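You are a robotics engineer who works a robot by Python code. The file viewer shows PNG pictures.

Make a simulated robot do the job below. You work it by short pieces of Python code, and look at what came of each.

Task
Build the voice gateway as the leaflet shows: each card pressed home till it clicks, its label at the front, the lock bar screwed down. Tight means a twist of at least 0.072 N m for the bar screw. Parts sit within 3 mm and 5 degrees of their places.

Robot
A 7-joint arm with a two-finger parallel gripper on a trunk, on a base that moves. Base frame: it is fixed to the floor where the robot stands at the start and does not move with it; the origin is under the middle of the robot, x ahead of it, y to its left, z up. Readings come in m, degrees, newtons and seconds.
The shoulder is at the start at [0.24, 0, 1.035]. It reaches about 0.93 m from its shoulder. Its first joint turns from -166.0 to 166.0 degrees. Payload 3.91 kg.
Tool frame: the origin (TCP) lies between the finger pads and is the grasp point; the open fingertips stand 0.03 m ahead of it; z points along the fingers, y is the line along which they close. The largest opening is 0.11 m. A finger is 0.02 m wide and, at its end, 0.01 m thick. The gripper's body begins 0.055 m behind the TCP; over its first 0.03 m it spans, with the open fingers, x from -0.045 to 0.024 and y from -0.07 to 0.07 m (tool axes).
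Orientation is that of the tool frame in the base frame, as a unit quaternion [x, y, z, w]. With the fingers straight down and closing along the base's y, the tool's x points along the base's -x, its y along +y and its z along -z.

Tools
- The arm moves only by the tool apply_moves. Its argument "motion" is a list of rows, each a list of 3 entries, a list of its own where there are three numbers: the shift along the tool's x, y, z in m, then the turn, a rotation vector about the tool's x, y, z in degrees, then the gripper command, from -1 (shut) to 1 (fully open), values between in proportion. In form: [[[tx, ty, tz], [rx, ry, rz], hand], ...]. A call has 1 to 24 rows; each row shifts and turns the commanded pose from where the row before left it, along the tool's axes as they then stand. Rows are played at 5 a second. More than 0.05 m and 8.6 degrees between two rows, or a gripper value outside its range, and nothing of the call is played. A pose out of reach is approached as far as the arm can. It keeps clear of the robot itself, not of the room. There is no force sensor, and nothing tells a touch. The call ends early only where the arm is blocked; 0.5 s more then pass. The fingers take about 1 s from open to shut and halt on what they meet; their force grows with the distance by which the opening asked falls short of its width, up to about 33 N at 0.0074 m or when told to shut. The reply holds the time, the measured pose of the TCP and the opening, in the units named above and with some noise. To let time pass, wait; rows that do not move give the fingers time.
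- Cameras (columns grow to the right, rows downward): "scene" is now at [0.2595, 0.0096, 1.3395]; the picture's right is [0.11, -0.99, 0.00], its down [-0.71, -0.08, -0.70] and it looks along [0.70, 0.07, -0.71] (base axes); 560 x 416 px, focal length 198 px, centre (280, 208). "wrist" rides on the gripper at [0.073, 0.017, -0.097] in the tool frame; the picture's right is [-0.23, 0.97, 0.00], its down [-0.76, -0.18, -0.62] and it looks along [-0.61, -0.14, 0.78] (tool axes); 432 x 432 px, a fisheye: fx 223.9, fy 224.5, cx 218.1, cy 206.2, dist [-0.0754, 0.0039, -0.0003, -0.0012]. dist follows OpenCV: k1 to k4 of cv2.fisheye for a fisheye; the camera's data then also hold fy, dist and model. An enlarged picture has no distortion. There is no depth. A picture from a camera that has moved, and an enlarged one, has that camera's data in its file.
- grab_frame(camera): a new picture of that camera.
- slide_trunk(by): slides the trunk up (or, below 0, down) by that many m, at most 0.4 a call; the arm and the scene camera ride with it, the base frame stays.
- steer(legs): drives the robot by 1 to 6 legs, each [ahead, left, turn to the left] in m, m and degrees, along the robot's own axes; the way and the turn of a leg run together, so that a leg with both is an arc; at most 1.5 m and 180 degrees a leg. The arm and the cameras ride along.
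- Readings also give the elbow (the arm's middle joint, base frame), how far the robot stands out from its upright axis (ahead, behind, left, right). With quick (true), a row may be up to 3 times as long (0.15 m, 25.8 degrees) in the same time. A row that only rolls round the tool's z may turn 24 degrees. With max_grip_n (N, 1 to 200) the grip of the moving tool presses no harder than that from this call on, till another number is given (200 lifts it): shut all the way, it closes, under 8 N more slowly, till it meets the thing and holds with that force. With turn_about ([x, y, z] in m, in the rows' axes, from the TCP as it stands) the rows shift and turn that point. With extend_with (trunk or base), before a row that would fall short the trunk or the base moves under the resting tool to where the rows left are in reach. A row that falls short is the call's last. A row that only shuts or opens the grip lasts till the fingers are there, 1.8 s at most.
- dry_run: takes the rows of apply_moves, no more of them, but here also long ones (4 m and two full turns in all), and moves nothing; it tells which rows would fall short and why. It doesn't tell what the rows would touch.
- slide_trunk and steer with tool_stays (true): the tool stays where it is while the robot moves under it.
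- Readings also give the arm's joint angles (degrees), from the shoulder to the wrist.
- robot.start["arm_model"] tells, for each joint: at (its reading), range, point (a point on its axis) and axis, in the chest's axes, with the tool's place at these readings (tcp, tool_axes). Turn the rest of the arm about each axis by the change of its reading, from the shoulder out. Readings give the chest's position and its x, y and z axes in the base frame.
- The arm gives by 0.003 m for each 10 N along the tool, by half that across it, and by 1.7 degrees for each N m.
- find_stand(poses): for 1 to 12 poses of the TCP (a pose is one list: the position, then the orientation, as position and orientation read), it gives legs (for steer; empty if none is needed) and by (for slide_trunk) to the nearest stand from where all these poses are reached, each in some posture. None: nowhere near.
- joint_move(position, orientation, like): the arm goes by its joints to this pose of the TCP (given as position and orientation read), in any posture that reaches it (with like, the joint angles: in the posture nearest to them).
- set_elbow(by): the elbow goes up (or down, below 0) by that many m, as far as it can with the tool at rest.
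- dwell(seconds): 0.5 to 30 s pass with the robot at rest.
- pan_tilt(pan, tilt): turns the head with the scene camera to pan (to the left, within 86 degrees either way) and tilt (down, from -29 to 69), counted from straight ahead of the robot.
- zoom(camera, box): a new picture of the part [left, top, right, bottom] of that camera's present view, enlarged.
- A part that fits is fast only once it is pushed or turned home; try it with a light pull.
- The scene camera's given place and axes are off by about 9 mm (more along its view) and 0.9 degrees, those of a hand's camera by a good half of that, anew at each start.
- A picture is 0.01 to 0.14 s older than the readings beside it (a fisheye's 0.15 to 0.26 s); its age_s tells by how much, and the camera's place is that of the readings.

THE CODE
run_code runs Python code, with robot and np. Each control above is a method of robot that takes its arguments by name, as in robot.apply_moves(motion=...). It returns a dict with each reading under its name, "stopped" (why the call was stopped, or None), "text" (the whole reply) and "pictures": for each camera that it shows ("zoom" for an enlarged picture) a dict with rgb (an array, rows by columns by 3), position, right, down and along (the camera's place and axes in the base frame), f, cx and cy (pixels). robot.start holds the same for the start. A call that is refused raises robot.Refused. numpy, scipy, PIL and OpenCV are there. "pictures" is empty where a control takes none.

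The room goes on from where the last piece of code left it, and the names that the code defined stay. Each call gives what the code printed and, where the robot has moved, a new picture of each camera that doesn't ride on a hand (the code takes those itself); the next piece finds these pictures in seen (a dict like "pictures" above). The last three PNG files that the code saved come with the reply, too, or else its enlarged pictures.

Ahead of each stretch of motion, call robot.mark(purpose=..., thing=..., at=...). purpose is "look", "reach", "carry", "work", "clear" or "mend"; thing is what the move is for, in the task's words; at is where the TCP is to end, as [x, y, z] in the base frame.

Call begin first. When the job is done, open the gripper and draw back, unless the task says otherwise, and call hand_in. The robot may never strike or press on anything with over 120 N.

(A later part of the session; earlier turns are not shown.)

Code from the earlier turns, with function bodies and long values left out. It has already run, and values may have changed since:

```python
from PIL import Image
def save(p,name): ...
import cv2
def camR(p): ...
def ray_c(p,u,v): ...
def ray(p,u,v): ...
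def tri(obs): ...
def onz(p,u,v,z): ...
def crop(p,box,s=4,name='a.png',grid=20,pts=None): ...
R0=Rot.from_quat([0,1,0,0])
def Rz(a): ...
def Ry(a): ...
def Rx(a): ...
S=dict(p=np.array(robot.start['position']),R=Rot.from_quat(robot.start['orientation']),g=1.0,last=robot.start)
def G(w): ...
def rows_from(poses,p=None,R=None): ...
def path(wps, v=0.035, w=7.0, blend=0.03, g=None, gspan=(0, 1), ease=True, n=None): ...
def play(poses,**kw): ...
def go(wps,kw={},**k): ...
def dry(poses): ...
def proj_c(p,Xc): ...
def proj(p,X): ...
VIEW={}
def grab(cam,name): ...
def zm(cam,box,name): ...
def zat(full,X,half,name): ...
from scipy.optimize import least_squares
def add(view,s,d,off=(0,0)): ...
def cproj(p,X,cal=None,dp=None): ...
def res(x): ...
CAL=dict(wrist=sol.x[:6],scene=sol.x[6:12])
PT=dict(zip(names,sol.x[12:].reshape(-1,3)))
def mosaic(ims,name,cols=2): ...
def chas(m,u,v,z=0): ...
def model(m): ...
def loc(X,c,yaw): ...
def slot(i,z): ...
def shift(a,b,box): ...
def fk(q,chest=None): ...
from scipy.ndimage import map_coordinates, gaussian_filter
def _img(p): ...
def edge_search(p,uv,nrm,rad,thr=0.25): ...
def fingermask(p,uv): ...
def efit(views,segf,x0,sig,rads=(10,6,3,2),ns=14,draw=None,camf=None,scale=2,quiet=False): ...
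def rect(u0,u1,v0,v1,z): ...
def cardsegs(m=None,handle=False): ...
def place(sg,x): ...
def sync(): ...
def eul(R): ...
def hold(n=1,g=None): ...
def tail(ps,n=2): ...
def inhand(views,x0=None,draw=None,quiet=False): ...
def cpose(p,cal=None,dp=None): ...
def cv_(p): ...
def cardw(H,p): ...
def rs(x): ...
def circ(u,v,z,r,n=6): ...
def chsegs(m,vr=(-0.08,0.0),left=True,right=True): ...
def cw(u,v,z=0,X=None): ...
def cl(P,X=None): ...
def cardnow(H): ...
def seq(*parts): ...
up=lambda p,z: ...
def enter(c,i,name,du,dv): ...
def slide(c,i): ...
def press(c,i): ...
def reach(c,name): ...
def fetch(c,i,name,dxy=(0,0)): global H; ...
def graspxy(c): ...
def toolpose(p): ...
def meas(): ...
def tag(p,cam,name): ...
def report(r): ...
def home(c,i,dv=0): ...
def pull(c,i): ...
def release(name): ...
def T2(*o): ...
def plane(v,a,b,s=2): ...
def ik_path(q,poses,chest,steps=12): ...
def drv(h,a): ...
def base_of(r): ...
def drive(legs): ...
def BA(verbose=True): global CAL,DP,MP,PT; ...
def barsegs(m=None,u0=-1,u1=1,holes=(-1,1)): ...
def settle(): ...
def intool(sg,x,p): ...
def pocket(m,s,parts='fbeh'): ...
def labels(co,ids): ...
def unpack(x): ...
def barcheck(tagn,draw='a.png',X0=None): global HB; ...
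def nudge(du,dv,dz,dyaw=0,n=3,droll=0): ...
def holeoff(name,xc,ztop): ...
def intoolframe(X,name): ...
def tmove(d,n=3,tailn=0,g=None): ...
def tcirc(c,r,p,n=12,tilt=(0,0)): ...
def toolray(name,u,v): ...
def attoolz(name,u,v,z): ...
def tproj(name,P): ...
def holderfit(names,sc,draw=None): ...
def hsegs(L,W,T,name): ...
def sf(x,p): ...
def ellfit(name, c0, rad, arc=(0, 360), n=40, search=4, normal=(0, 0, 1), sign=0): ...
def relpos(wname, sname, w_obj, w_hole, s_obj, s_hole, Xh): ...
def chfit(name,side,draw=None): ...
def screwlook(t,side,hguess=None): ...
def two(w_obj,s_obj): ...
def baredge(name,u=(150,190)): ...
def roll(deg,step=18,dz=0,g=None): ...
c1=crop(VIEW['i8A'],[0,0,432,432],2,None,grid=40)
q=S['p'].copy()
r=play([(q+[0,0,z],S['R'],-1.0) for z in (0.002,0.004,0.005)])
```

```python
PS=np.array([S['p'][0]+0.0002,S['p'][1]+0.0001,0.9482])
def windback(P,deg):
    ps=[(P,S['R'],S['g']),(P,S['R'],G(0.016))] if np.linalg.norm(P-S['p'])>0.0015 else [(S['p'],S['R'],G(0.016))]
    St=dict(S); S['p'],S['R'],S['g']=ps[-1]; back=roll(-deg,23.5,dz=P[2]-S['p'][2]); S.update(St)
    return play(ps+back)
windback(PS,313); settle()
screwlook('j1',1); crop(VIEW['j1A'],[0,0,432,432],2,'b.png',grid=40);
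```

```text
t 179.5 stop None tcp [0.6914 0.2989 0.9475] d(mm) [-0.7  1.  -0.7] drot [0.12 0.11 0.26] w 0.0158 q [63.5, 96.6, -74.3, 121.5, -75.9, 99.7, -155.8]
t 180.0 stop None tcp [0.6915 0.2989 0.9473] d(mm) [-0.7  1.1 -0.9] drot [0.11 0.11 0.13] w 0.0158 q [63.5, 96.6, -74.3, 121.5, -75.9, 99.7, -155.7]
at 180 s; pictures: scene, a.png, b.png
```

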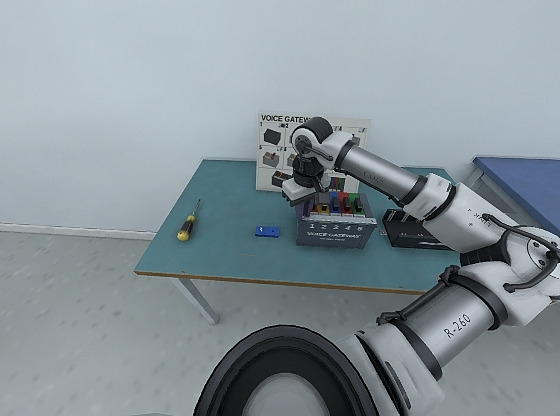

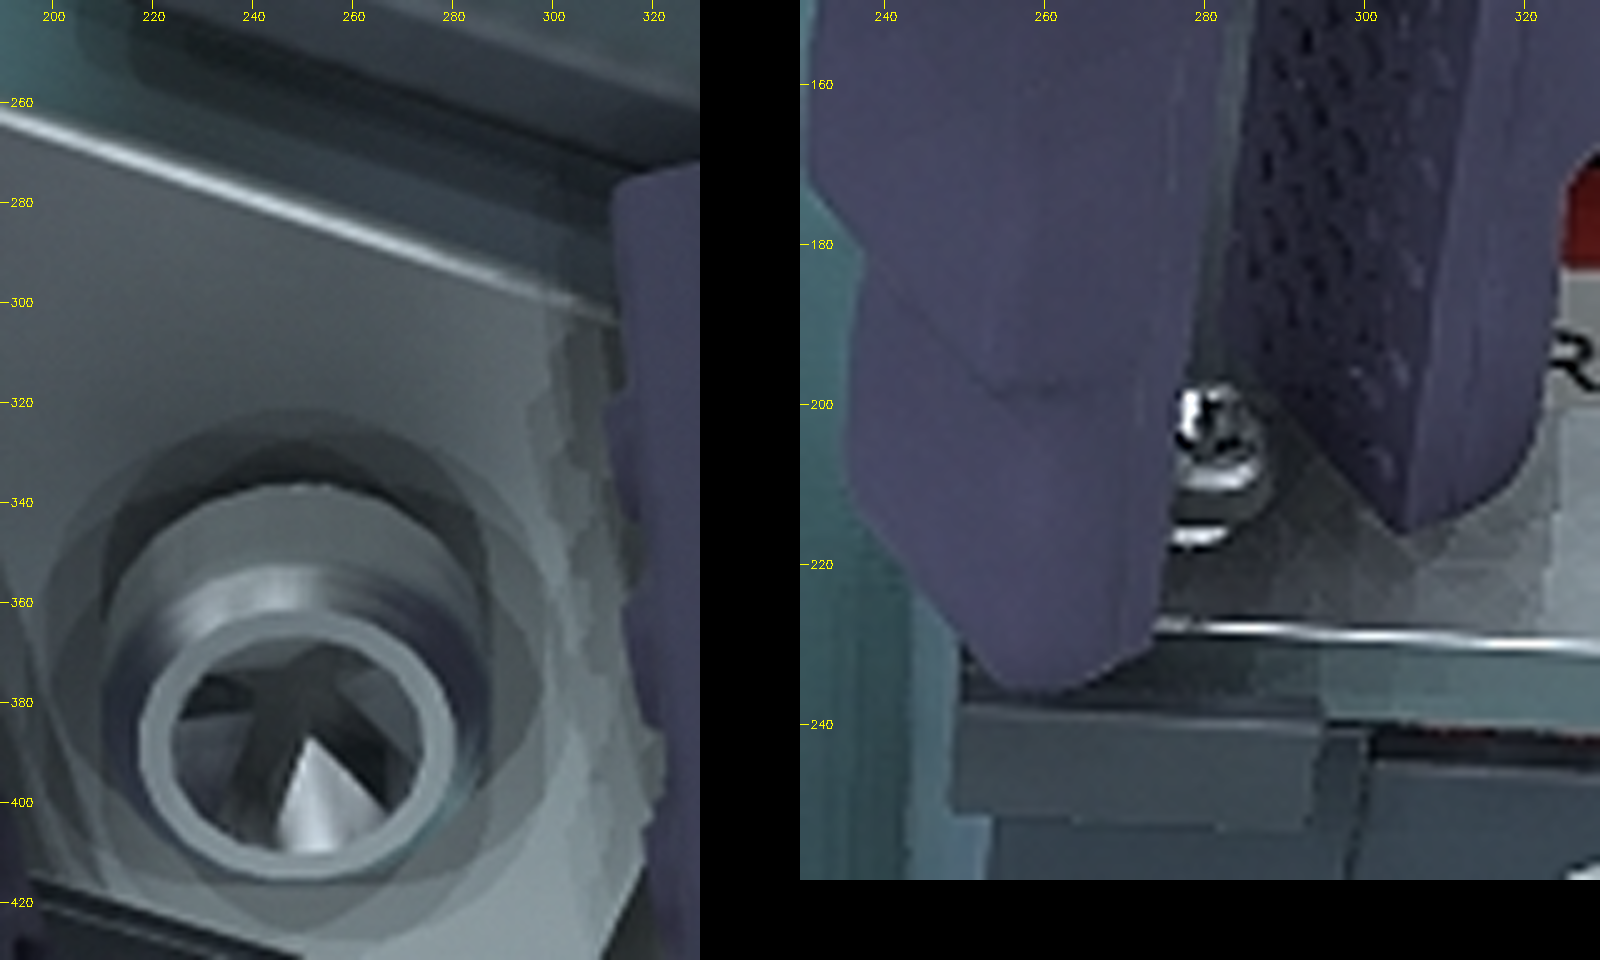

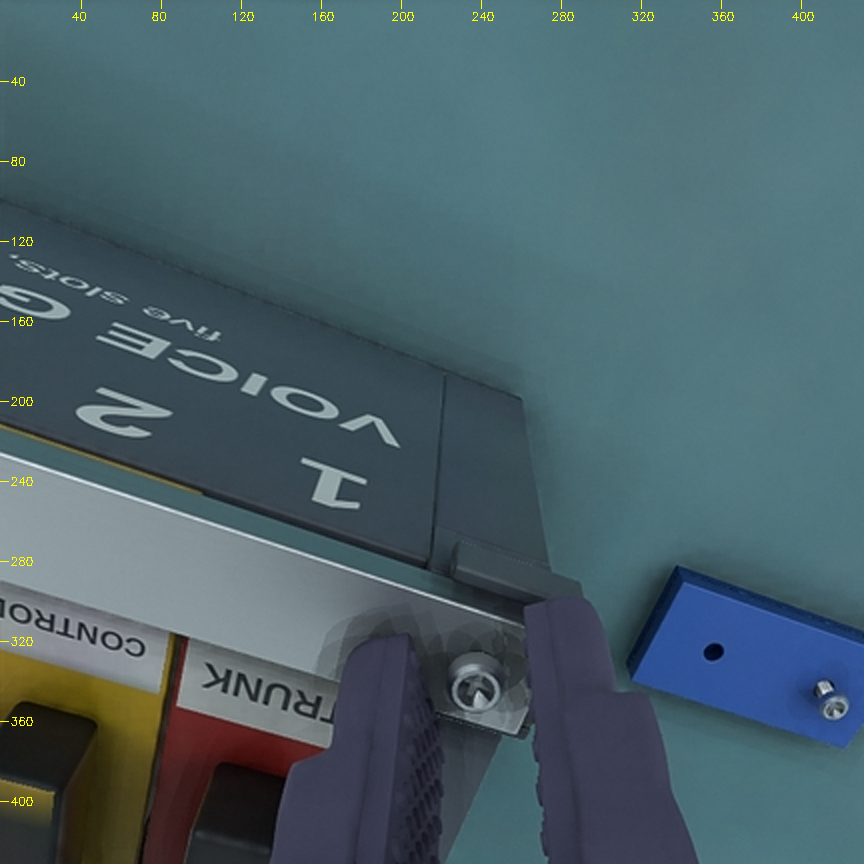

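```python
def ringfit(name,guess=(255,390),z=0.0245):
    tp,TR=toolpose(VIEW[name]); best=None; g=cv2.cvtColor(VIEW[name]['rgb'].astype(np.uint8),cv2.COLOR_RGB2GRAY).astype(np.float32)
    gm=np.hypot(cv2.Sobel(g,cv2.CV_32F,1,0),cv2.Sobel(g,cv2.CV_32F,0,1)); gm=np.minimum(gm,60)
    c=attoolz(name,*guess,z); a=np.linspace(0,2*np.pi,48,endpoint=False); uv0=np.vstack([tproj(name,c+np.c_[r*np.cos(a),r*np.sin(a),0*a]) for r in (0.0029,0.0036)])
    for du in range(-14,15):
        for dv in range(-24,19):
            s=map_coordinates(gm,[uv0[:,1]+dv,uv0[:,0]+du],order=1).sum()
            if best is None or s>best[0]: best=(s,du,dv)
    c=attoolz(name,guess[0]+best[1],guess[1]+best[2],z)
    uv,rr=ellfit(name,tp+TR.apply(c),0.0029,search=2,n=60); return uv,rr
def edgeline(name,us=(120,260),vr=(170,335)):
    g=np.asarray(VIEW[name]['rgb'],float).mean(2); P=[]
    for u in range(us[0],us[1],4):
        c=g[:,u-1:u+2].mean(1); i=vr[0]+np.argmax((c-gaussian_filter(c,5))[vr[0]:vr[1]]); w=np.clip(c[i-3:i+4]-c[i-3:i+4].min(),0,None); P.append((u,(np.arange(i-3,i+4)*w).sum()/w.sum()))
    P=np.array(P); k=least_squares(lambda k:k[0]*(P[:,0]-200)+k[1]-P[:,1],[np.median(np.diff(P[:,1]))/4,np.median(P[:,1])],loss='cauchy',f_scale=0.5).x; return k
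def crossang(name,uv,z=0.0245):
    c=attoolz(name,*uv,z); a=np.radians(np.arange(0,360,2)); I=np.asarray(VIEW[name]['rgb'],float).mean(2)
    return np.mean([map_coordinates(I,tproj(name,c+np.c_[r*np.cos(a),r*np.sin(a),0*a]).T[::-1],order=1) for r in (0.0024,0.0026)],0)
def gauge(name,zb=0.033):
    uv,rr=ringfit(name); k=edgeline(name); A=attoolz(name,150,k[1]-50*k[0],zb); B=attoolz(name,250,k[1]+50*k[0],zb); t=(B-A)/np.linalg.norm(B-A); n=np.array([t[1],-t[0],0]); n*=-np.sign(n[0])
    f=lambda h:(attoolz(name,*uv,zb-h)-A)@n-0.00935
    h=0.01*f(0)/(f(0)-f(0.01)); print(name,'ring',uv.round(1),'r %.2f'%(rr*1e3),'edge',k.round(3),'head top above bar %.2f mm'%(h*1e3),'head in tool',(attoolz(name,*uv,zb-h)*1e3).round(2)); return h
for n in ('i6S','j1S'): gauge(n)
def stroke(t,side,deg=315,dz=-0.0007):
    play([(S['p'],S['R'],-1.0)]); zm('wrist',[175,115,247,187],t+'aS')
    play(roll(deg,21,dz=dz)); zm('wrist',[175,115,247,187],t+'bS')
    return [crop(VIEW[t+k+'S'],[205,325,305,432],4,None,grid=0) for k in 'ab']
ims=stroke('j2',1); windback(PS,315); settle(); zm('wrist',[175,115,247,187],'j2S'); gauge('j2S')
mosaic(ims+[crop(VIEW['j2S'],[205,325,305,432],4,None,grid=0)],'a.png',cols=3)
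```

```text
i6S ring [256.5 390.7] r 2.90 edge [ -0.022 286.725] head top above bar 7.88 mm head in tool [-0.9  -0.12 25.12]
j1S ring [249. 389.] r 2.89 edge [  0.33  265.911] head top above bar 7.26 mm head in tool [-0.83 -0.99 25.74]
t 180.7 stop None tcp [0.6919 0.2992 0.9477] d(mm) [-0.3  1.3 -0.5] drot [ 0.02 -0.    0.09] w 0.0081 q [63.5, 96.7, -74.3, 121.5, -76.0, 99.7, -155.7]
t 184.3 stop None tcp [0.6928 0.2976 0.9471] d(mm) [ 0.6 -0.2 -0.4] drot [ 0.04  0.   -0.23] w 0.0076 q [66.8, 111.8, -82.6, 121.7, -67.7, 84.5, 154.7]
t 188.0 stop None tcp [0.6919 0.298  0.9487] d(mm) [-0.3  0.1  0.5] drot [ 0.21 -0.04  0.11] w 0.0159 q [63.1, 95.0, -73.3, 121.5, -76.7, 101.3, -155.3]
t 188.5 stop None tcp [0.6901 0.2988 0.9475] d(mm) [-2.1  0.9 -0.7] drot [-0.21 -0.06  0.13] w 0.0159 q [63.0, 95.2, -73.4, 121.6, -76.8, 101.4, -155.2]
j2S ring [250.2 389.9] r 2.86 edge [  0.333 269.922] head top above bar 6.49 mm head in tool [-1.45 -0.99 26.51]
at 188 s; pictures: scene, a.png
```

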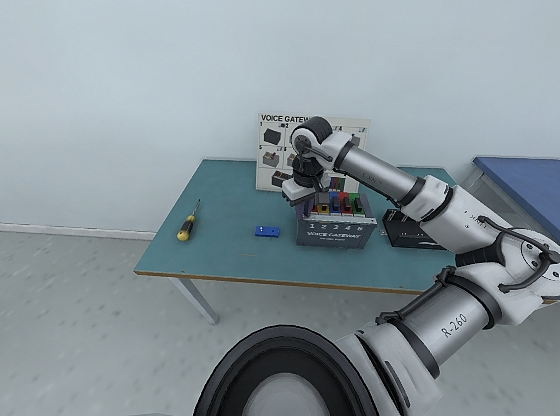

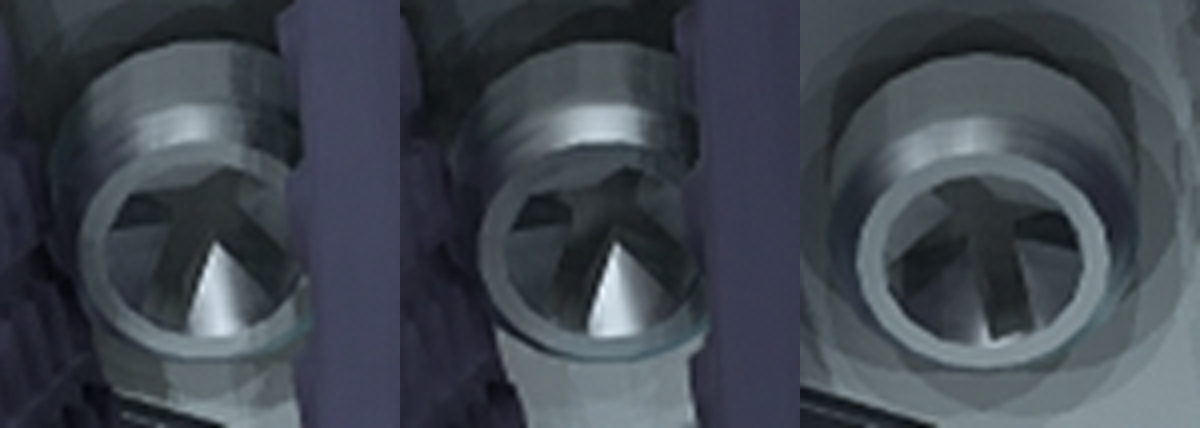

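```python
def slip(a,b):
    ua,_=ringfit(a); ub,_=ringfit(b); A=crossang(a,ua); B=crossang(b,ub); A=A-A.mean(); B=B-B.mean()
    c=[np.dot(A,np.roll(B,-k)) for k in range(-22,23)]; return 2*(int(np.argmax(c))-22),round(max(c)/np.linalg.norm(A)/np.linalg.norm(B),2)
print(slip('j2aS','j2bS'))
allim=[]
for t in ('j3','j4'):
    allim+=stroke(t,1); print('slip',slip(t+'aS',t+'bS'))
    PS=PS+[0.0002,-0.0002,-0.0003]
    windback(PS,315); settle(); zm('wrist',[175,115,247,187],t+'S'); h=gauge(t+'S'); allim.append(crop(VIEW[t+'S'],[205,325,305,432],4,None,grid=0))
    if h<0.0053: break
mosaic(allim,'a.png',cols=3); screwlook('j4x',1); Image.open('a.png').save('b.png'); mosaic(allim,'a.png',cols=3)
```

```text
(0, np.float64(0.98))
t 189.2 stop None tcp [0.6904 0.2981 0.9475] d(mm) [-1.7  0.2 -0.7] drot [-0.29 -0.14  0.08] w 0.0072 q [63.1, 95.3, -73.4, 121.6, -76.9, 101.4, -155.2]
t 192.6 stop None tcp [0.6915 0.2981 0.9477] d(mm) [-0.7  0.3  0.2] drot [-0.25 -0.03 -0.03] w 0.0072 q [66.4, 109.9, -81.6, 121.6, -68.9, 86.7, 155.4]
slip (0, np.float64(0.81))
t 196.3 stop None tcp [0.6916 0.2975 0.9481] d(mm) [-0.6 -0.4  0.2] drot [0.04 0.07 0.29] w 0.0155 q [63.5, 96.3, -74.3, 121.4, -76.1, 99.9, -155.9]
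t 196.8 stop None tcp [0.693  0.2984 0.9493] d(mm) [0.8 0.6 1.4] drot [0.13 0.04 0.03] w 0.0155 q [63.4, 96.4, -74.3, 121.4, -76.1, 99.9, -155.6]
j3S ring [253.4 380.4] r 2.84 edge [  0.331 262.348] head top above bar 5.77 mm head in tool [-0.72 -0.43 27.23]
t 197.6 stop None tcp [0.6931 0.2981 0.9493] d(mm) [0.9 0.3 1.4] drot [0.1  0.02 0.  ] w 0.0077 q [63.4, 96.4, -74.3, 121.4, -76.2, 99.9, -155.6]
t 201.1 stop None tcp [0.6914 0.2979 0.9481] d(mm) [-0.8  0.1  0.9] drot [0.18 0.19 0.26] w 0.0077 q [66.8, 112.1, -82.7, 121.5, -67.2, 84.5, 154.1]
slip (2, np.float64(0.98))
t 205.2 stop None tcp [0.693  0.2976 0.9477] d(mm) [ 0.8 -0.2  0.1] drot [0.17 0.02 0.31] w 0.0158 q [63.1, 94.7, -73.4, 121.5, -77.0, 101.5, -155.5]
t 205.7 stop None tcp [0.693  0.2975 0.9477] d(mm) [ 0.8 -0.3  0.1] drot [0.19 0.02 0.21] w 0.0158 q [63.1, 94.7, -73.4, 121.5, -77.0, 101.4, -155.4]
j4S ring [256.  378.4] r 2.81 edge [  0.331 263.093] head top above bar 4.98 mm head in tool [-1.   -0.17 28.02]
at 206 s; pictures: scene, b.png, a.png
```

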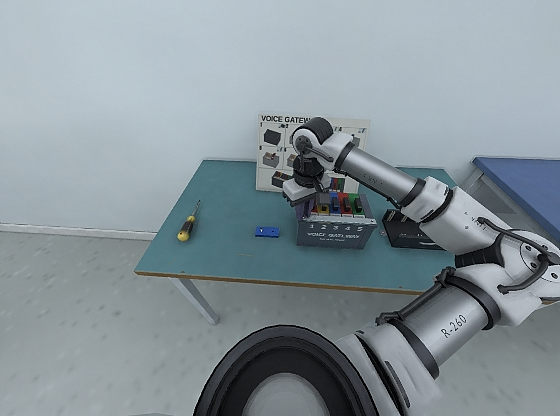

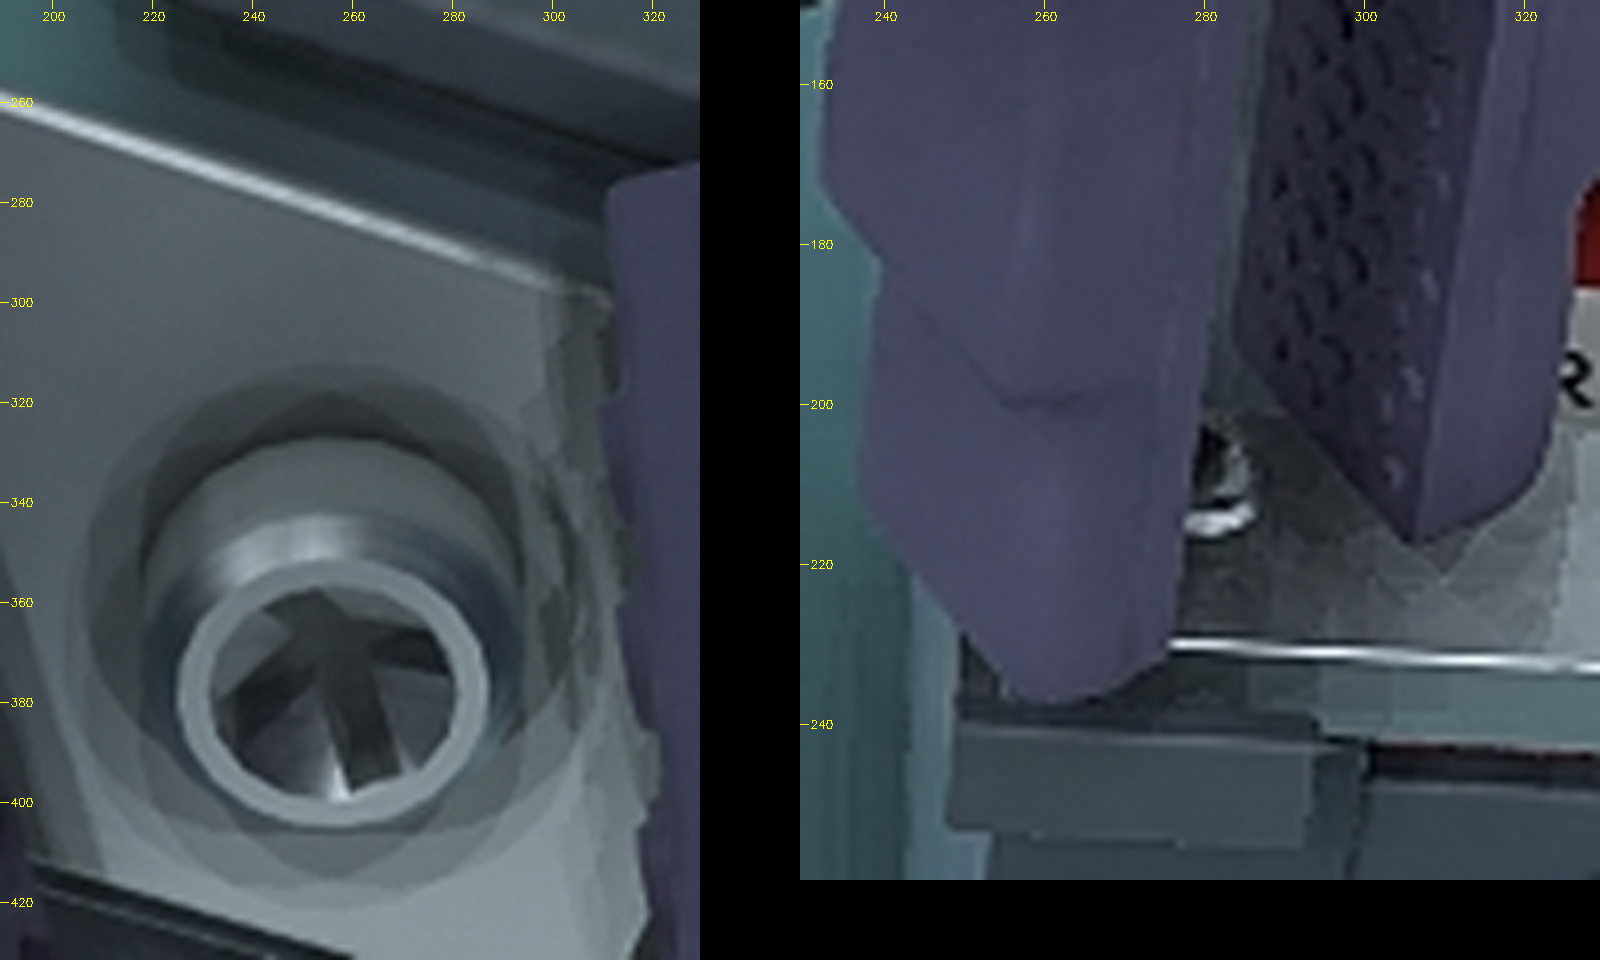

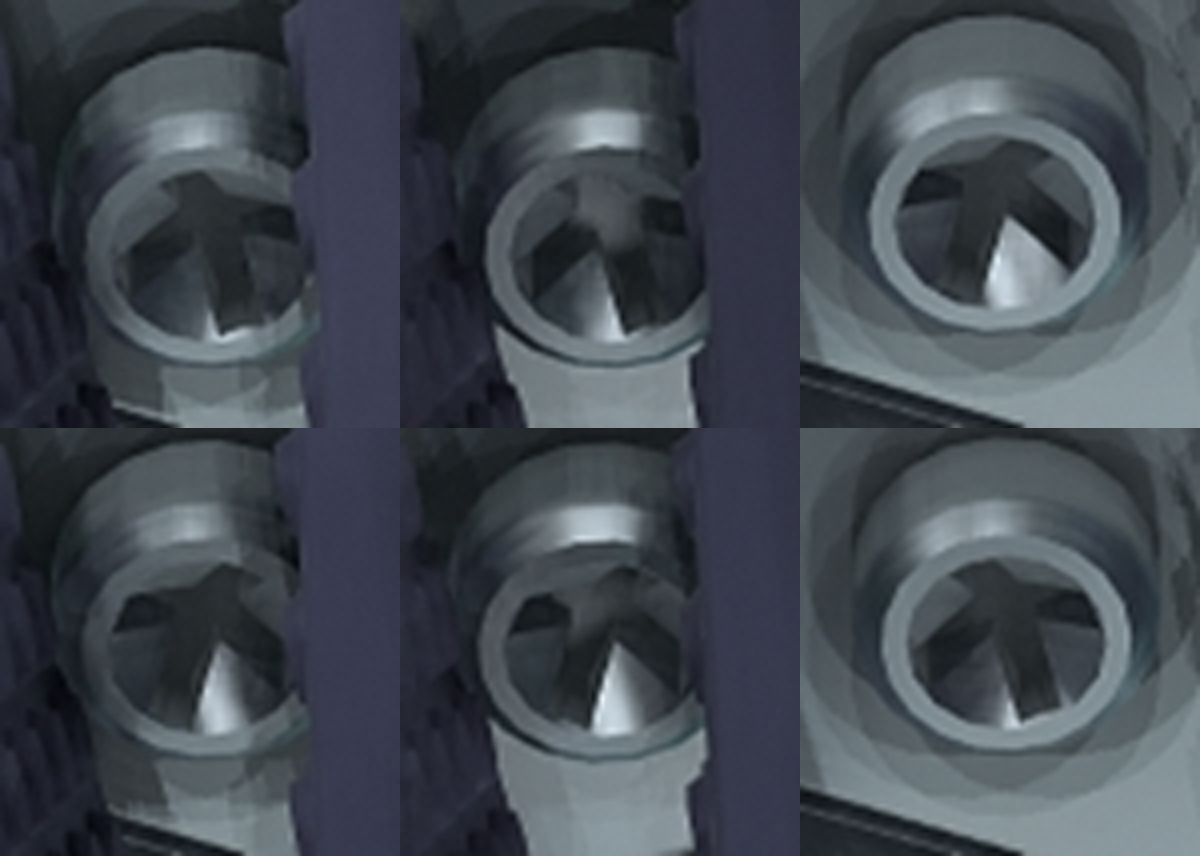

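```python
def creep(t,total,step=63,first=True,stopslip=8):
    if first: play([(S['p'],S['R'],-1.0)]); 
    ref=t+'_0'; zm('wrist',[175,115,247,187],ref); ims=[crop(VIEW[ref],[205,320,305,427],3,None,grid=0)]; done=0; k=0
    while done<total-1:
        d=min(step,total-done); play(roll(d,16,dz=-0.0008*d/360)); done+=d; k+=1
        n=f'{t}_{k}'; zm('wrist',[175,115,247,187],n); sl=slip(ref,n); print('  turned',done,'slip',sl); ims.append(crop(VIEW[n],[205,320,305,427],3,None,grid=0))
        if abs(sl[0])>=stopslip or sl[1]<0.6: break
    mosaic(ims,'a.png',cols=min(6,len(ims))); return done
play([(S['p']+[0,0,-0.001],S['R'],S['g'])])
done=creep('j5',315)
```

```text
t 206.0 stop None tcp [0.6919 0.2974 0.9464] d(mm) [-0.3 -0.4 -0.2] drot [0.09 0.11 0.18] w 0.0158 q [63.2, 94.7, -73.5, 121.6, -77.1, 101.4, -155.4]
t 206.8 stop None tcp [0.6918 0.2975 0.9465] d(mm) [-0.3 -0.4 -0.1] drot [0.07 0.08 0.18] w 0.0073 q [63.2, 94.7, -73.5, 121.6, -77.1, 101.4, -155.4]
t 208.1 stop None tcp [0.692  0.2978 0.9482] d(mm) [-0.2 -0.1  1.7] drot [-0.02  0.03 -0.1 ] w 0.0075 q [64.7, 101.0, -77.3, 121.5, -73.8, 94.9, -93.9]
  turned 63 slip (0, np.float64(0.84))
t 209.4 stop None tcp [0.6927 0.2979 0.9475] d(mm) [0.5 0.1 1.2] drot [ 0.05  0.05 -0.11] w 0.0075 q [66.1, 108.3, -81.1, 121.5, -69.7, 87.8, -33.1]
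  turned 126 slip (-18, np.float64(0.3))
at 209 s; pictures: scene, a.png
```

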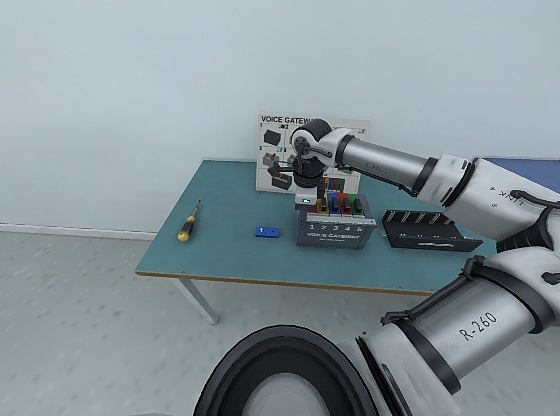

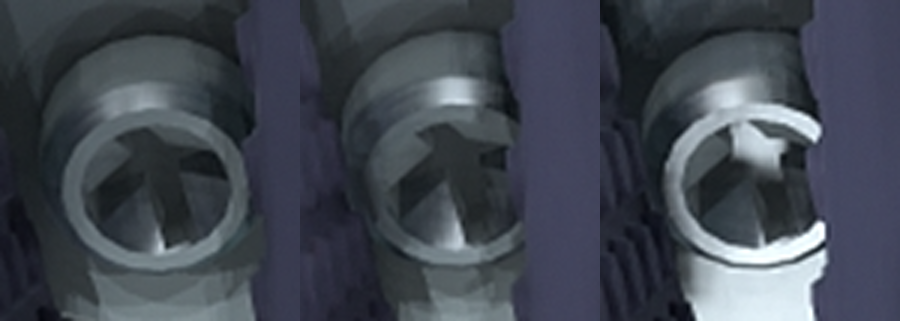

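```python
def slip(a,b):
    ua,_=ringfit(a); ub,_=ringfit(b); A=np.log(crossang(a,ua)+8); B=np.log(crossang(b,ub)+8); idx=np.arange(65,133); c=[]
    for k in range(-22,23):
        x=A[idx]-A[idx].mean(); y=B[(idx+k)%180]; y=y-y.mean(); c.append(x@y/np.linalg.norm(x)/np.linalg.norm(y))
    return 2*(int(np.argmax(c))-22),round(float(max(c)),2)
print([slip('j5_0',n) for n in ('j5_1','j5_2')],slip('j3aS','j3bS'),slip('j4aS','j4bS'),slip('i6S','i8S'))
done=creep('j6',189,first=False)
```

```text
[(2, 0.86), (0, 0.89)] (0, 0.88) (2, 0.98) (22, 0.85)
t 210.6 stop None tcp [0.6932 0.2982 0.9477] d(mm) [1.  0.3 1.6] drot [ 0.1   0.05 -0.  ] w 0.0075 q [66.3, 108.9, -81.1, 121.4, -69.2, 87.4, 29.5]
  turned 63 slip (16, 0.71)
at 211 s; pictures: scene, a.png
```

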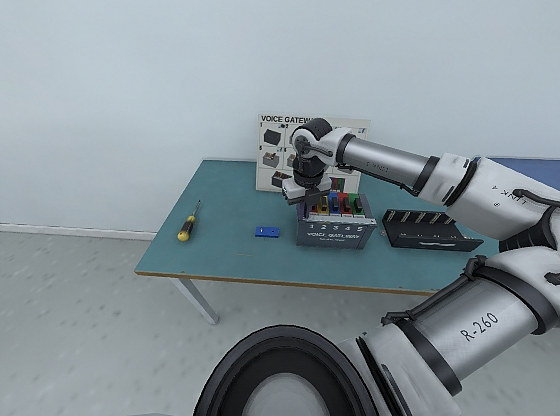

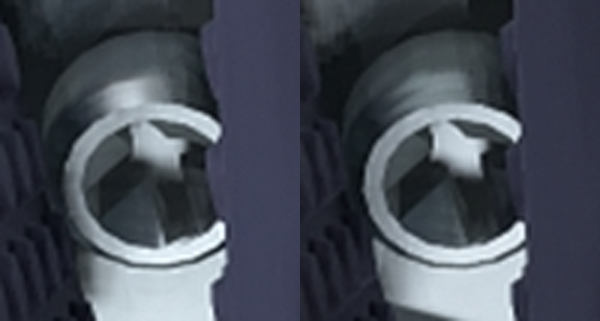

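```python
def creep(t,total,step=63,first=True):
    if first: play([(S['p'],S['R'],-1.0)])
    ref=t+'_0'; zm('wrist',[175,115,247,187],ref); names=[ref]; done=0
    while done<total-1:
        d=min(step,total-done); play(roll(d,21,dz=-0.0008*d/360)); done+=d; names.append(f'{t}_{len(names)}'); zm('wrist',[175,115,247,187],names[-1])
    show(names); return names
def show(names,out='a.png'):
    ims=[]
    for n in names:
        g=np.clip((VIEW[n]['rgb']/255.)**0.6*300,0,255); ims.append(crop(g,[205,315,305,427],4,None,grid=0))
    mosaic(ims,out,cols=min(4,len(ims)))
creep('j7',126,step=126,first=False)
```

```text
t 212.4 stop None tcp [0.692  0.2962 0.9473] d(mm) [-0.1 -1.6  1.4] drot [0.13 0.03 0.25] w 0.0075 q [66.9, 111.5, -82.4, 121.6, -67.7, 84.8, 154.2]
at 212 s; pictures: scene, a.png
```

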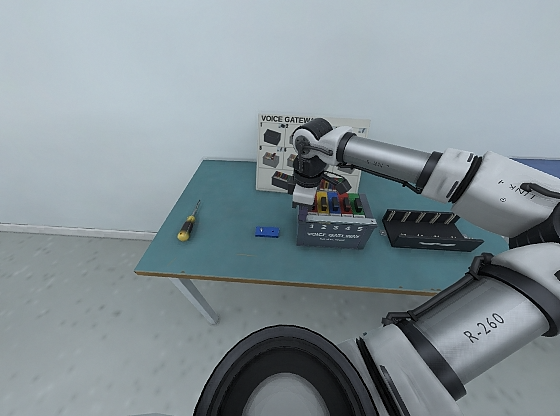

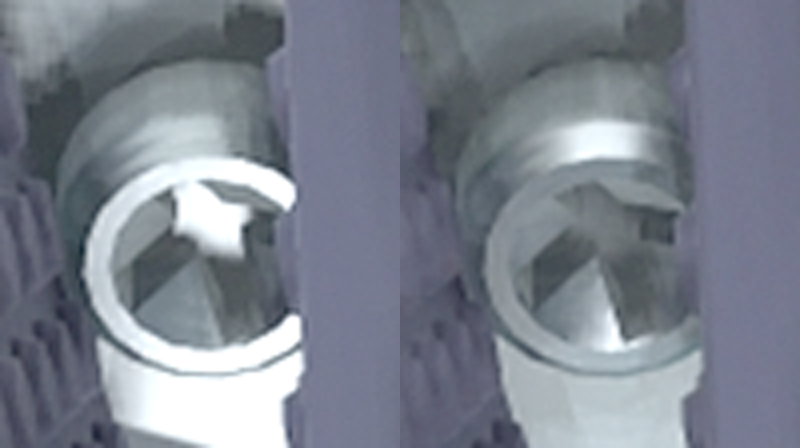

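```python
PS=np.array([0.6922,0.2978,0.9467])
windback(PS,315); settle(); screwlook('j8',1); gauge('j8S')
```

```text
t 216.1 stop None tcp [0.6916 0.2982 0.9484] d(mm) [-0.5  0.4  1.7] drot [0.03 0.08 0.16] w 0.0157 q [63.9, 97.6, -75.3, 121.5, -75.7, 98.4, -156.2]
t 216.6 stop None tcp [0.6916 0.2983 0.9484] d(mm) [-0.6  0.4  1.7] drot [0.01 0.06 0.17] w 0.0157 q [63.9, 97.5, -75.3, 121.5, -75.8, 98.4, -156.2]
j8S ring [260.1 370.5] r 2.81 edge [  0.334 256.054] head top above bar 4.34 mm head in tool [-0.45  0.47 28.66]
at 217 s; pictures: scene, a.png
```

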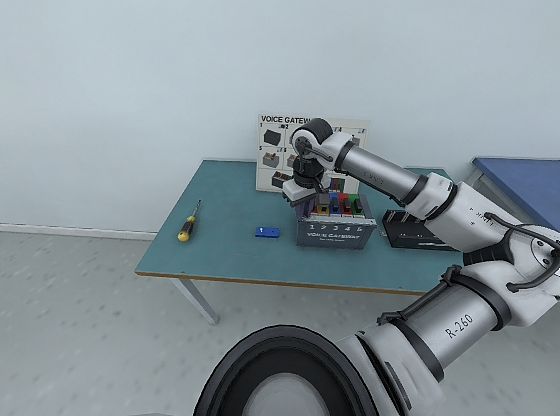

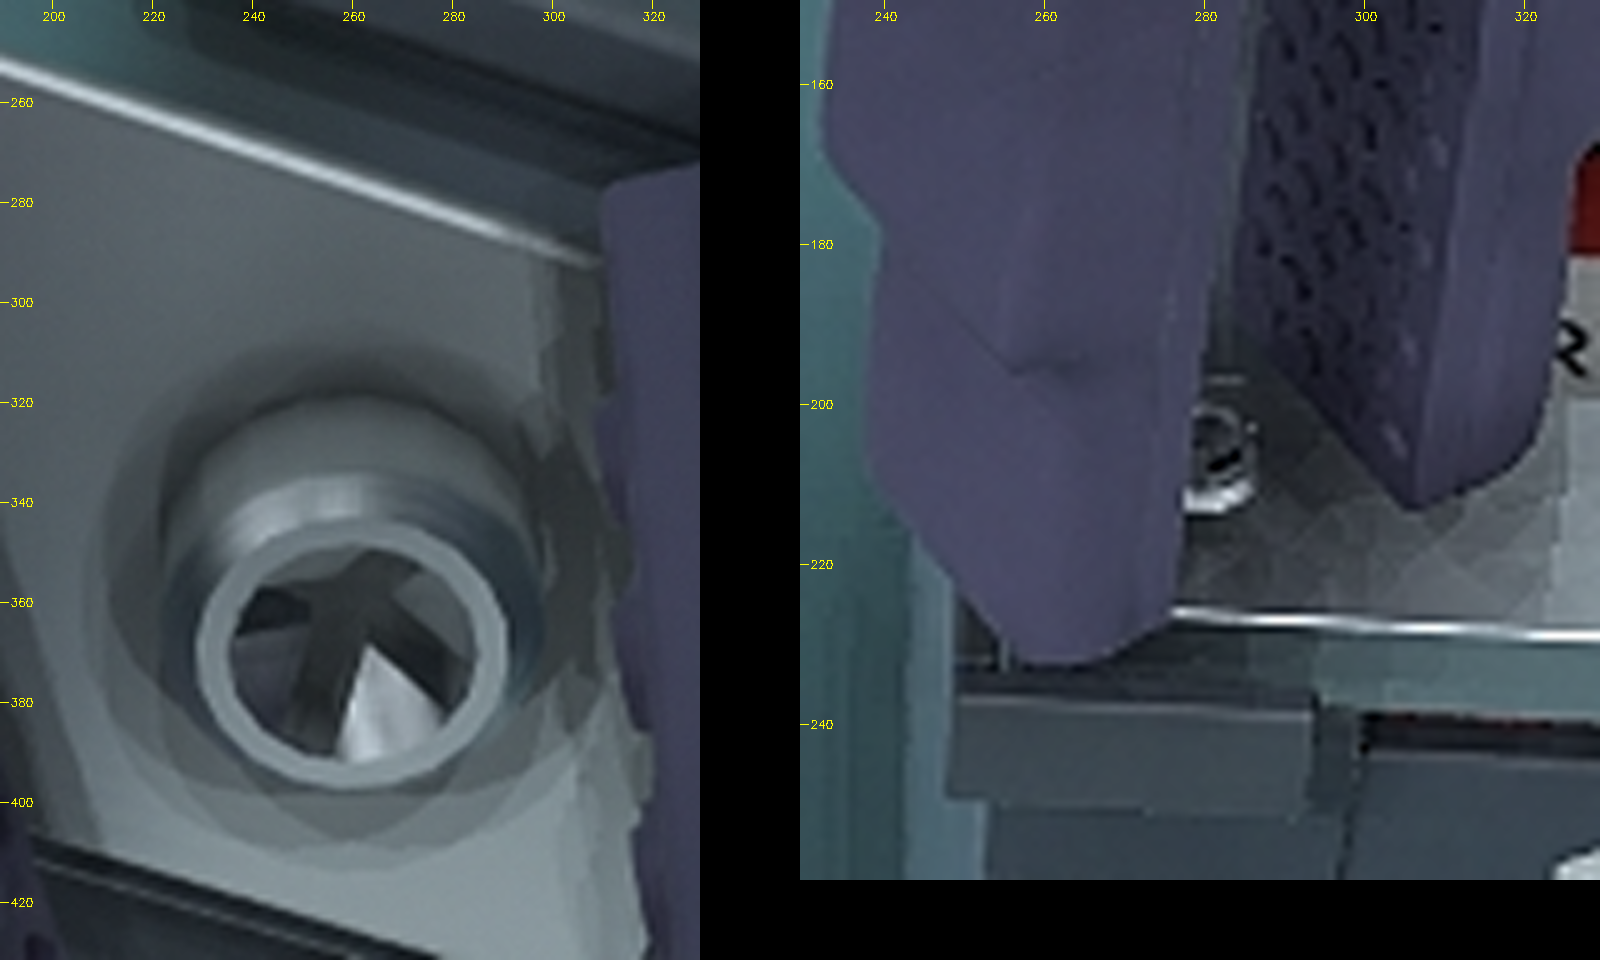

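```python
play([(S['p']+[0,0,-0.0015],S['R'],S['g'])])
creep('j9',168,step=84)
for n in ('j9_0','j9_1','j9_2'): print(ringfit(n))
```

```text
t 216.9 stop None tcp [0.6923 0.2964 0.9483] d(mm) [ 0.1 -1.4  3.1] drot [0.01 0.07 0.2 ] w 0.0157 q [63.9, 97.5, -75.4, 121.6, -75.9, 98.4, -156.1]
t 217.9 stop None tcp [0.6921 0.2968 0.9483] d(mm) [-0.1 -1.1  3.1] drot [0.05 0.1  0.18] w 0.0072 q [63.9, 97.5, -75.4, 121.6, -75.8, 98.4, -156.1]
t 219.0 stop None tcp [0.6923 0.2978 0.9473] d(mm) [ 0.1 -0.   2.3] drot [0.17 0.37 0.12] w 0.0073 q [65.9, 107.0, -80.4, 121.3, -70.1, 89.2, -75.1]
t 220.2 stop None tcp [0.692  0.2982 0.946 ] d(mm) [-0.1  0.4  1.1] drot [-0.32  0.11 -0.01] w 0.0074 q [66.0, 108.3, -81.1, 121.5, -69.9, 88.2, 8.9]
(array([255.7935, 376.7329]), np.float64(0.002803893387407797))
(array([255.957 , 376.5382]), np.float64(0.00278761922583535))
(array([255.6244, 376.2325]), np.float64(0.0028100266629036462))
at 220 s; pictures: scene, a.png
```

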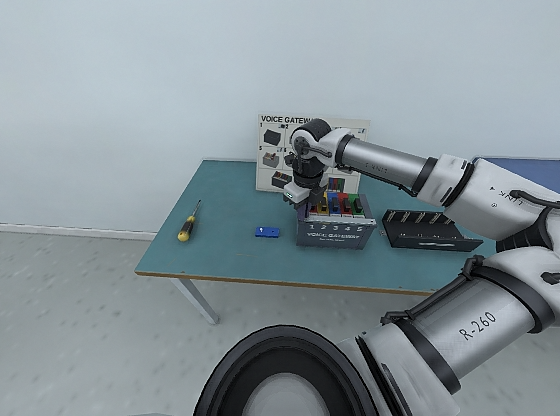

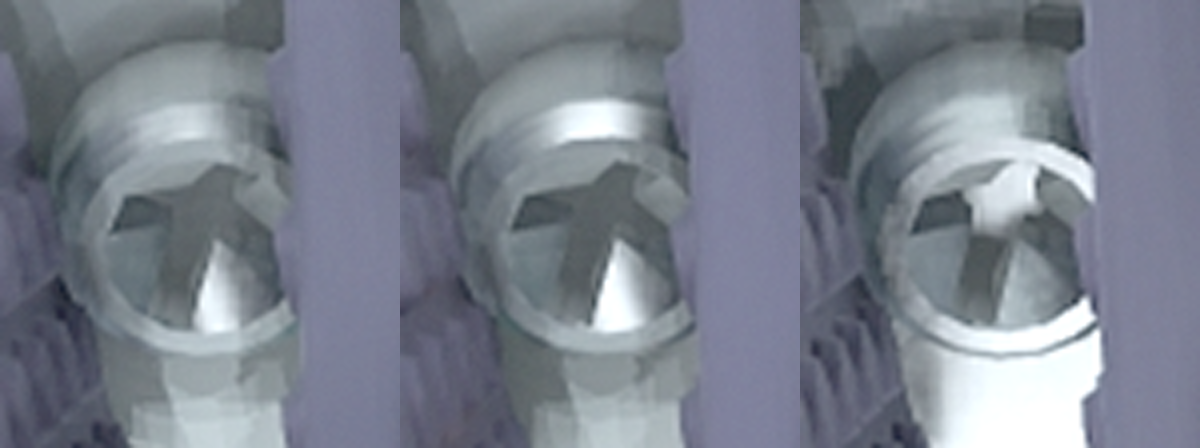

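```python
creep('j10',147,step=74,first=False)
```

```text
t 221.5 stop None tcp [0.6912 0.2964 0.9476] d(mm) [-1.  -1.5  2.9] drot [ 0.1   0.28 -0.06] w 0.0074 q [66.0, 107.4, -80.5, 121.3, -70.0, 88.9, 83.1]
t 222.7 stop None tcp [0.692  0.2965 0.9471] d(mm) [-0.2 -1.4  2.6] drot [-0.08  0.03  0.06] w 0.0076 q [66.6, 110.6, -81.8, 121.5, -68.3, 86.1, 155.0]
at 223 s; pictures: scene, a.png
```

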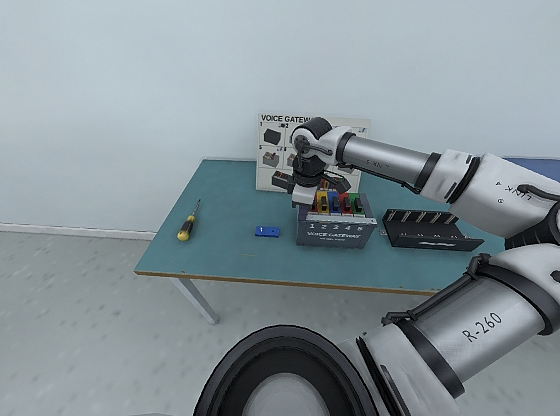

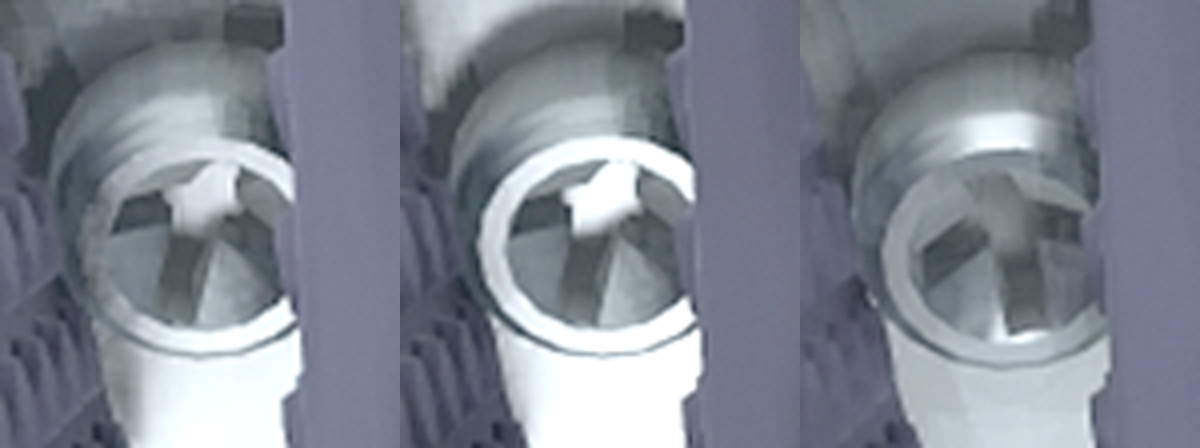

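```python
zc=0.9466
p,R=up(S['p'],zc),S['R']
play([(p,R*Rz(a),-1.0) for a in (2,5,8,11,13)]); settle(); zm('wrist',[175,115,247,187],'j11'); zm('wrist',[130,60,290,220],'j11A')
play([(up(p,zc+z),S['R'],-1.0) for z in (0.0025,0.005,0.0075)]); settle(); zm('wrist',[175,115,247,187],'j12'); zm('wrist',[130,60,290,220],'j12A')
show(['j10_2','j11','j12']); print([ringfit(n) for n in ('j10_2','j11','j12')]); print(shift(VIEW['j11A'],VIEW['j12A'],[20,100,150,300]))
```

```text
t 223.9 stop None tcp [0.6924 0.2978 0.9473] d(mm) [ 0.2 -0.   0.7] drot [-0.21  0.41  0.41] w 0.0072 q [66.5, 111.7, -82.7, 121.4, -67.5, 85.1, 167.2]
t 224.4 stop None tcp [0.6924 0.298  0.9472] d(mm) [0.2 0.1 0.6] drot [-0.3   0.36  0.36] w 0.0072 q [66.5, 111.8, -82.7, 121.4, -67.6, 85.1, 167.3]
t 225.5 stop None tcp [0.6917 0.2966 0.9568] d(mm) [-0.5 -1.2  2.7] drot [-0.01  0.18  0.35] w 0.0004 q [66.8, 112.2, -81.6, 120.9, -66.6, 85.7, 166.8]
t 226.0 stop None tcp [0.6916 0.2966 0.9563] d(mm) [-0.6 -1.2  2.2] drot [-0.03  0.24  0.36] w 0.0004 q [66.8, 112.2, -81.6, 120.9, -66.6, 85.7, 166.8]
[(array([256.4044, 378.9379]), np.float64(0.002837921722725579)), (array([256.1727, 377.3506]), np.float64(0.0028657229065858257)), (array([242., 404.]), np.float64(0.0029))]
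(array([  7.2803, -10.9104], dtype=float32), 0.8872021123075989)
at 226 s; pictures: scene, a.png
```

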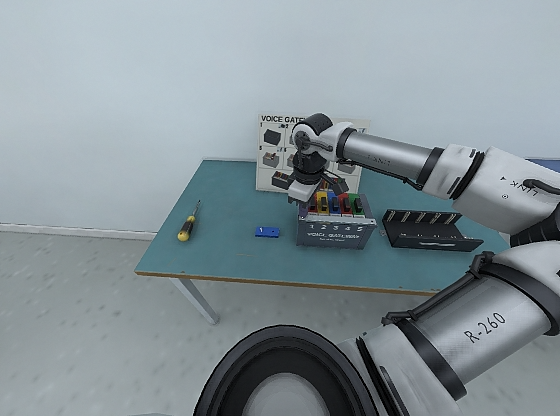

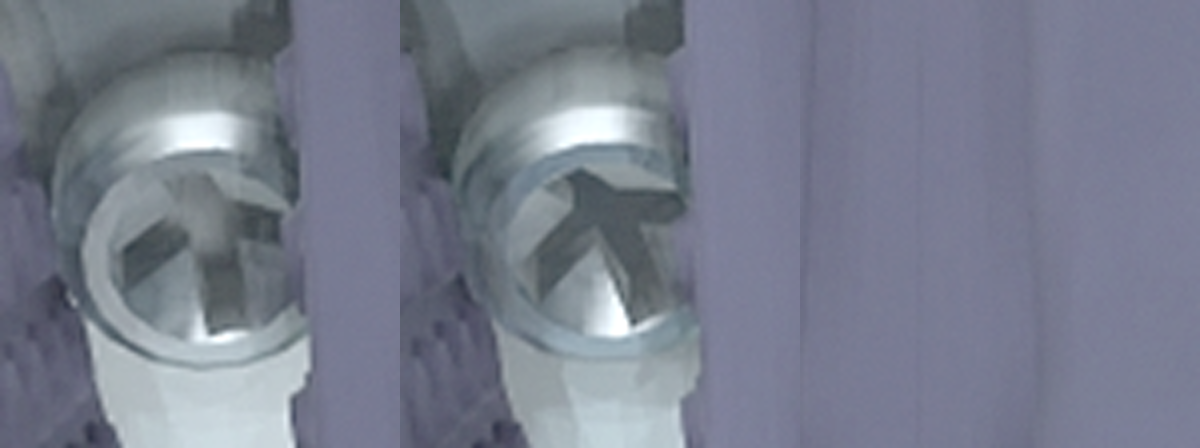

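```python
SA=PT['scA']; y0=eul(S['R'])[2]; print(y0)
tg=np.array([SA[0],SA[1],0.8297+0.012])
robot.mark(purpose='reach',thing='second bar screw',at=[float(SA[0]),float(SA[1]),0.83])
RA=Rz(y0+150)*R0
ps=seq(([([0.695,0.31,0.985],Rz(y0+30)*R0),(up(tg,0.975),Rz(y0+105)*R0),(up(tg,0.862),RA)],dict(v=0.03,w=8,blend=0.025,g=G(0.02),gspan=(0.1,0.4))),([(tg,RA)],dict(n=5,ease=False)))
play(ps); settle()
zm('wrist',[130,60,290,220],'k1A'); zm('wrist',[175,115,247,187],'k1S')
mosaic([crop(VIEW['k1A'],[0,0,432,432],2,None,grid=40,pts=cproj(VIEW['k1A'],[PT[k] for k in ('scA','h1','h2','h3','h4')],CAL,{})),crop(VIEW['k1S'],[0,0,432,432],2,None,grid=40)],'a.png')
s=grab('scene','sk1'); a=zat(cv_(s),cw(0,0,0),35,'sk1C'); crop(a,[20,130,560,290],3,'c.png',grid=0);
```

```text
68.0
t 231.8 stop None tcp [0.7242 0.4314 0.845 ] d(mm) [ 0.2 -1.   3.3] drot [-0.06  0.17 -0.04] w 0.02 q [42.2, 90.2, -88.3, 115.4, -88.9, 91.6, 35.6]
t 232.3 stop None tcp [0.7241 0.4314 0.8451] d(mm) [ 0.1 -1.   3.4] drot [-0.08  0.16 -0.04] w 0.02 q [42.2, 90.2, -88.2, 115.4, -88.9, 91.7, 35.6]
at 232 s; pictures: scene, a.png, c.png
```

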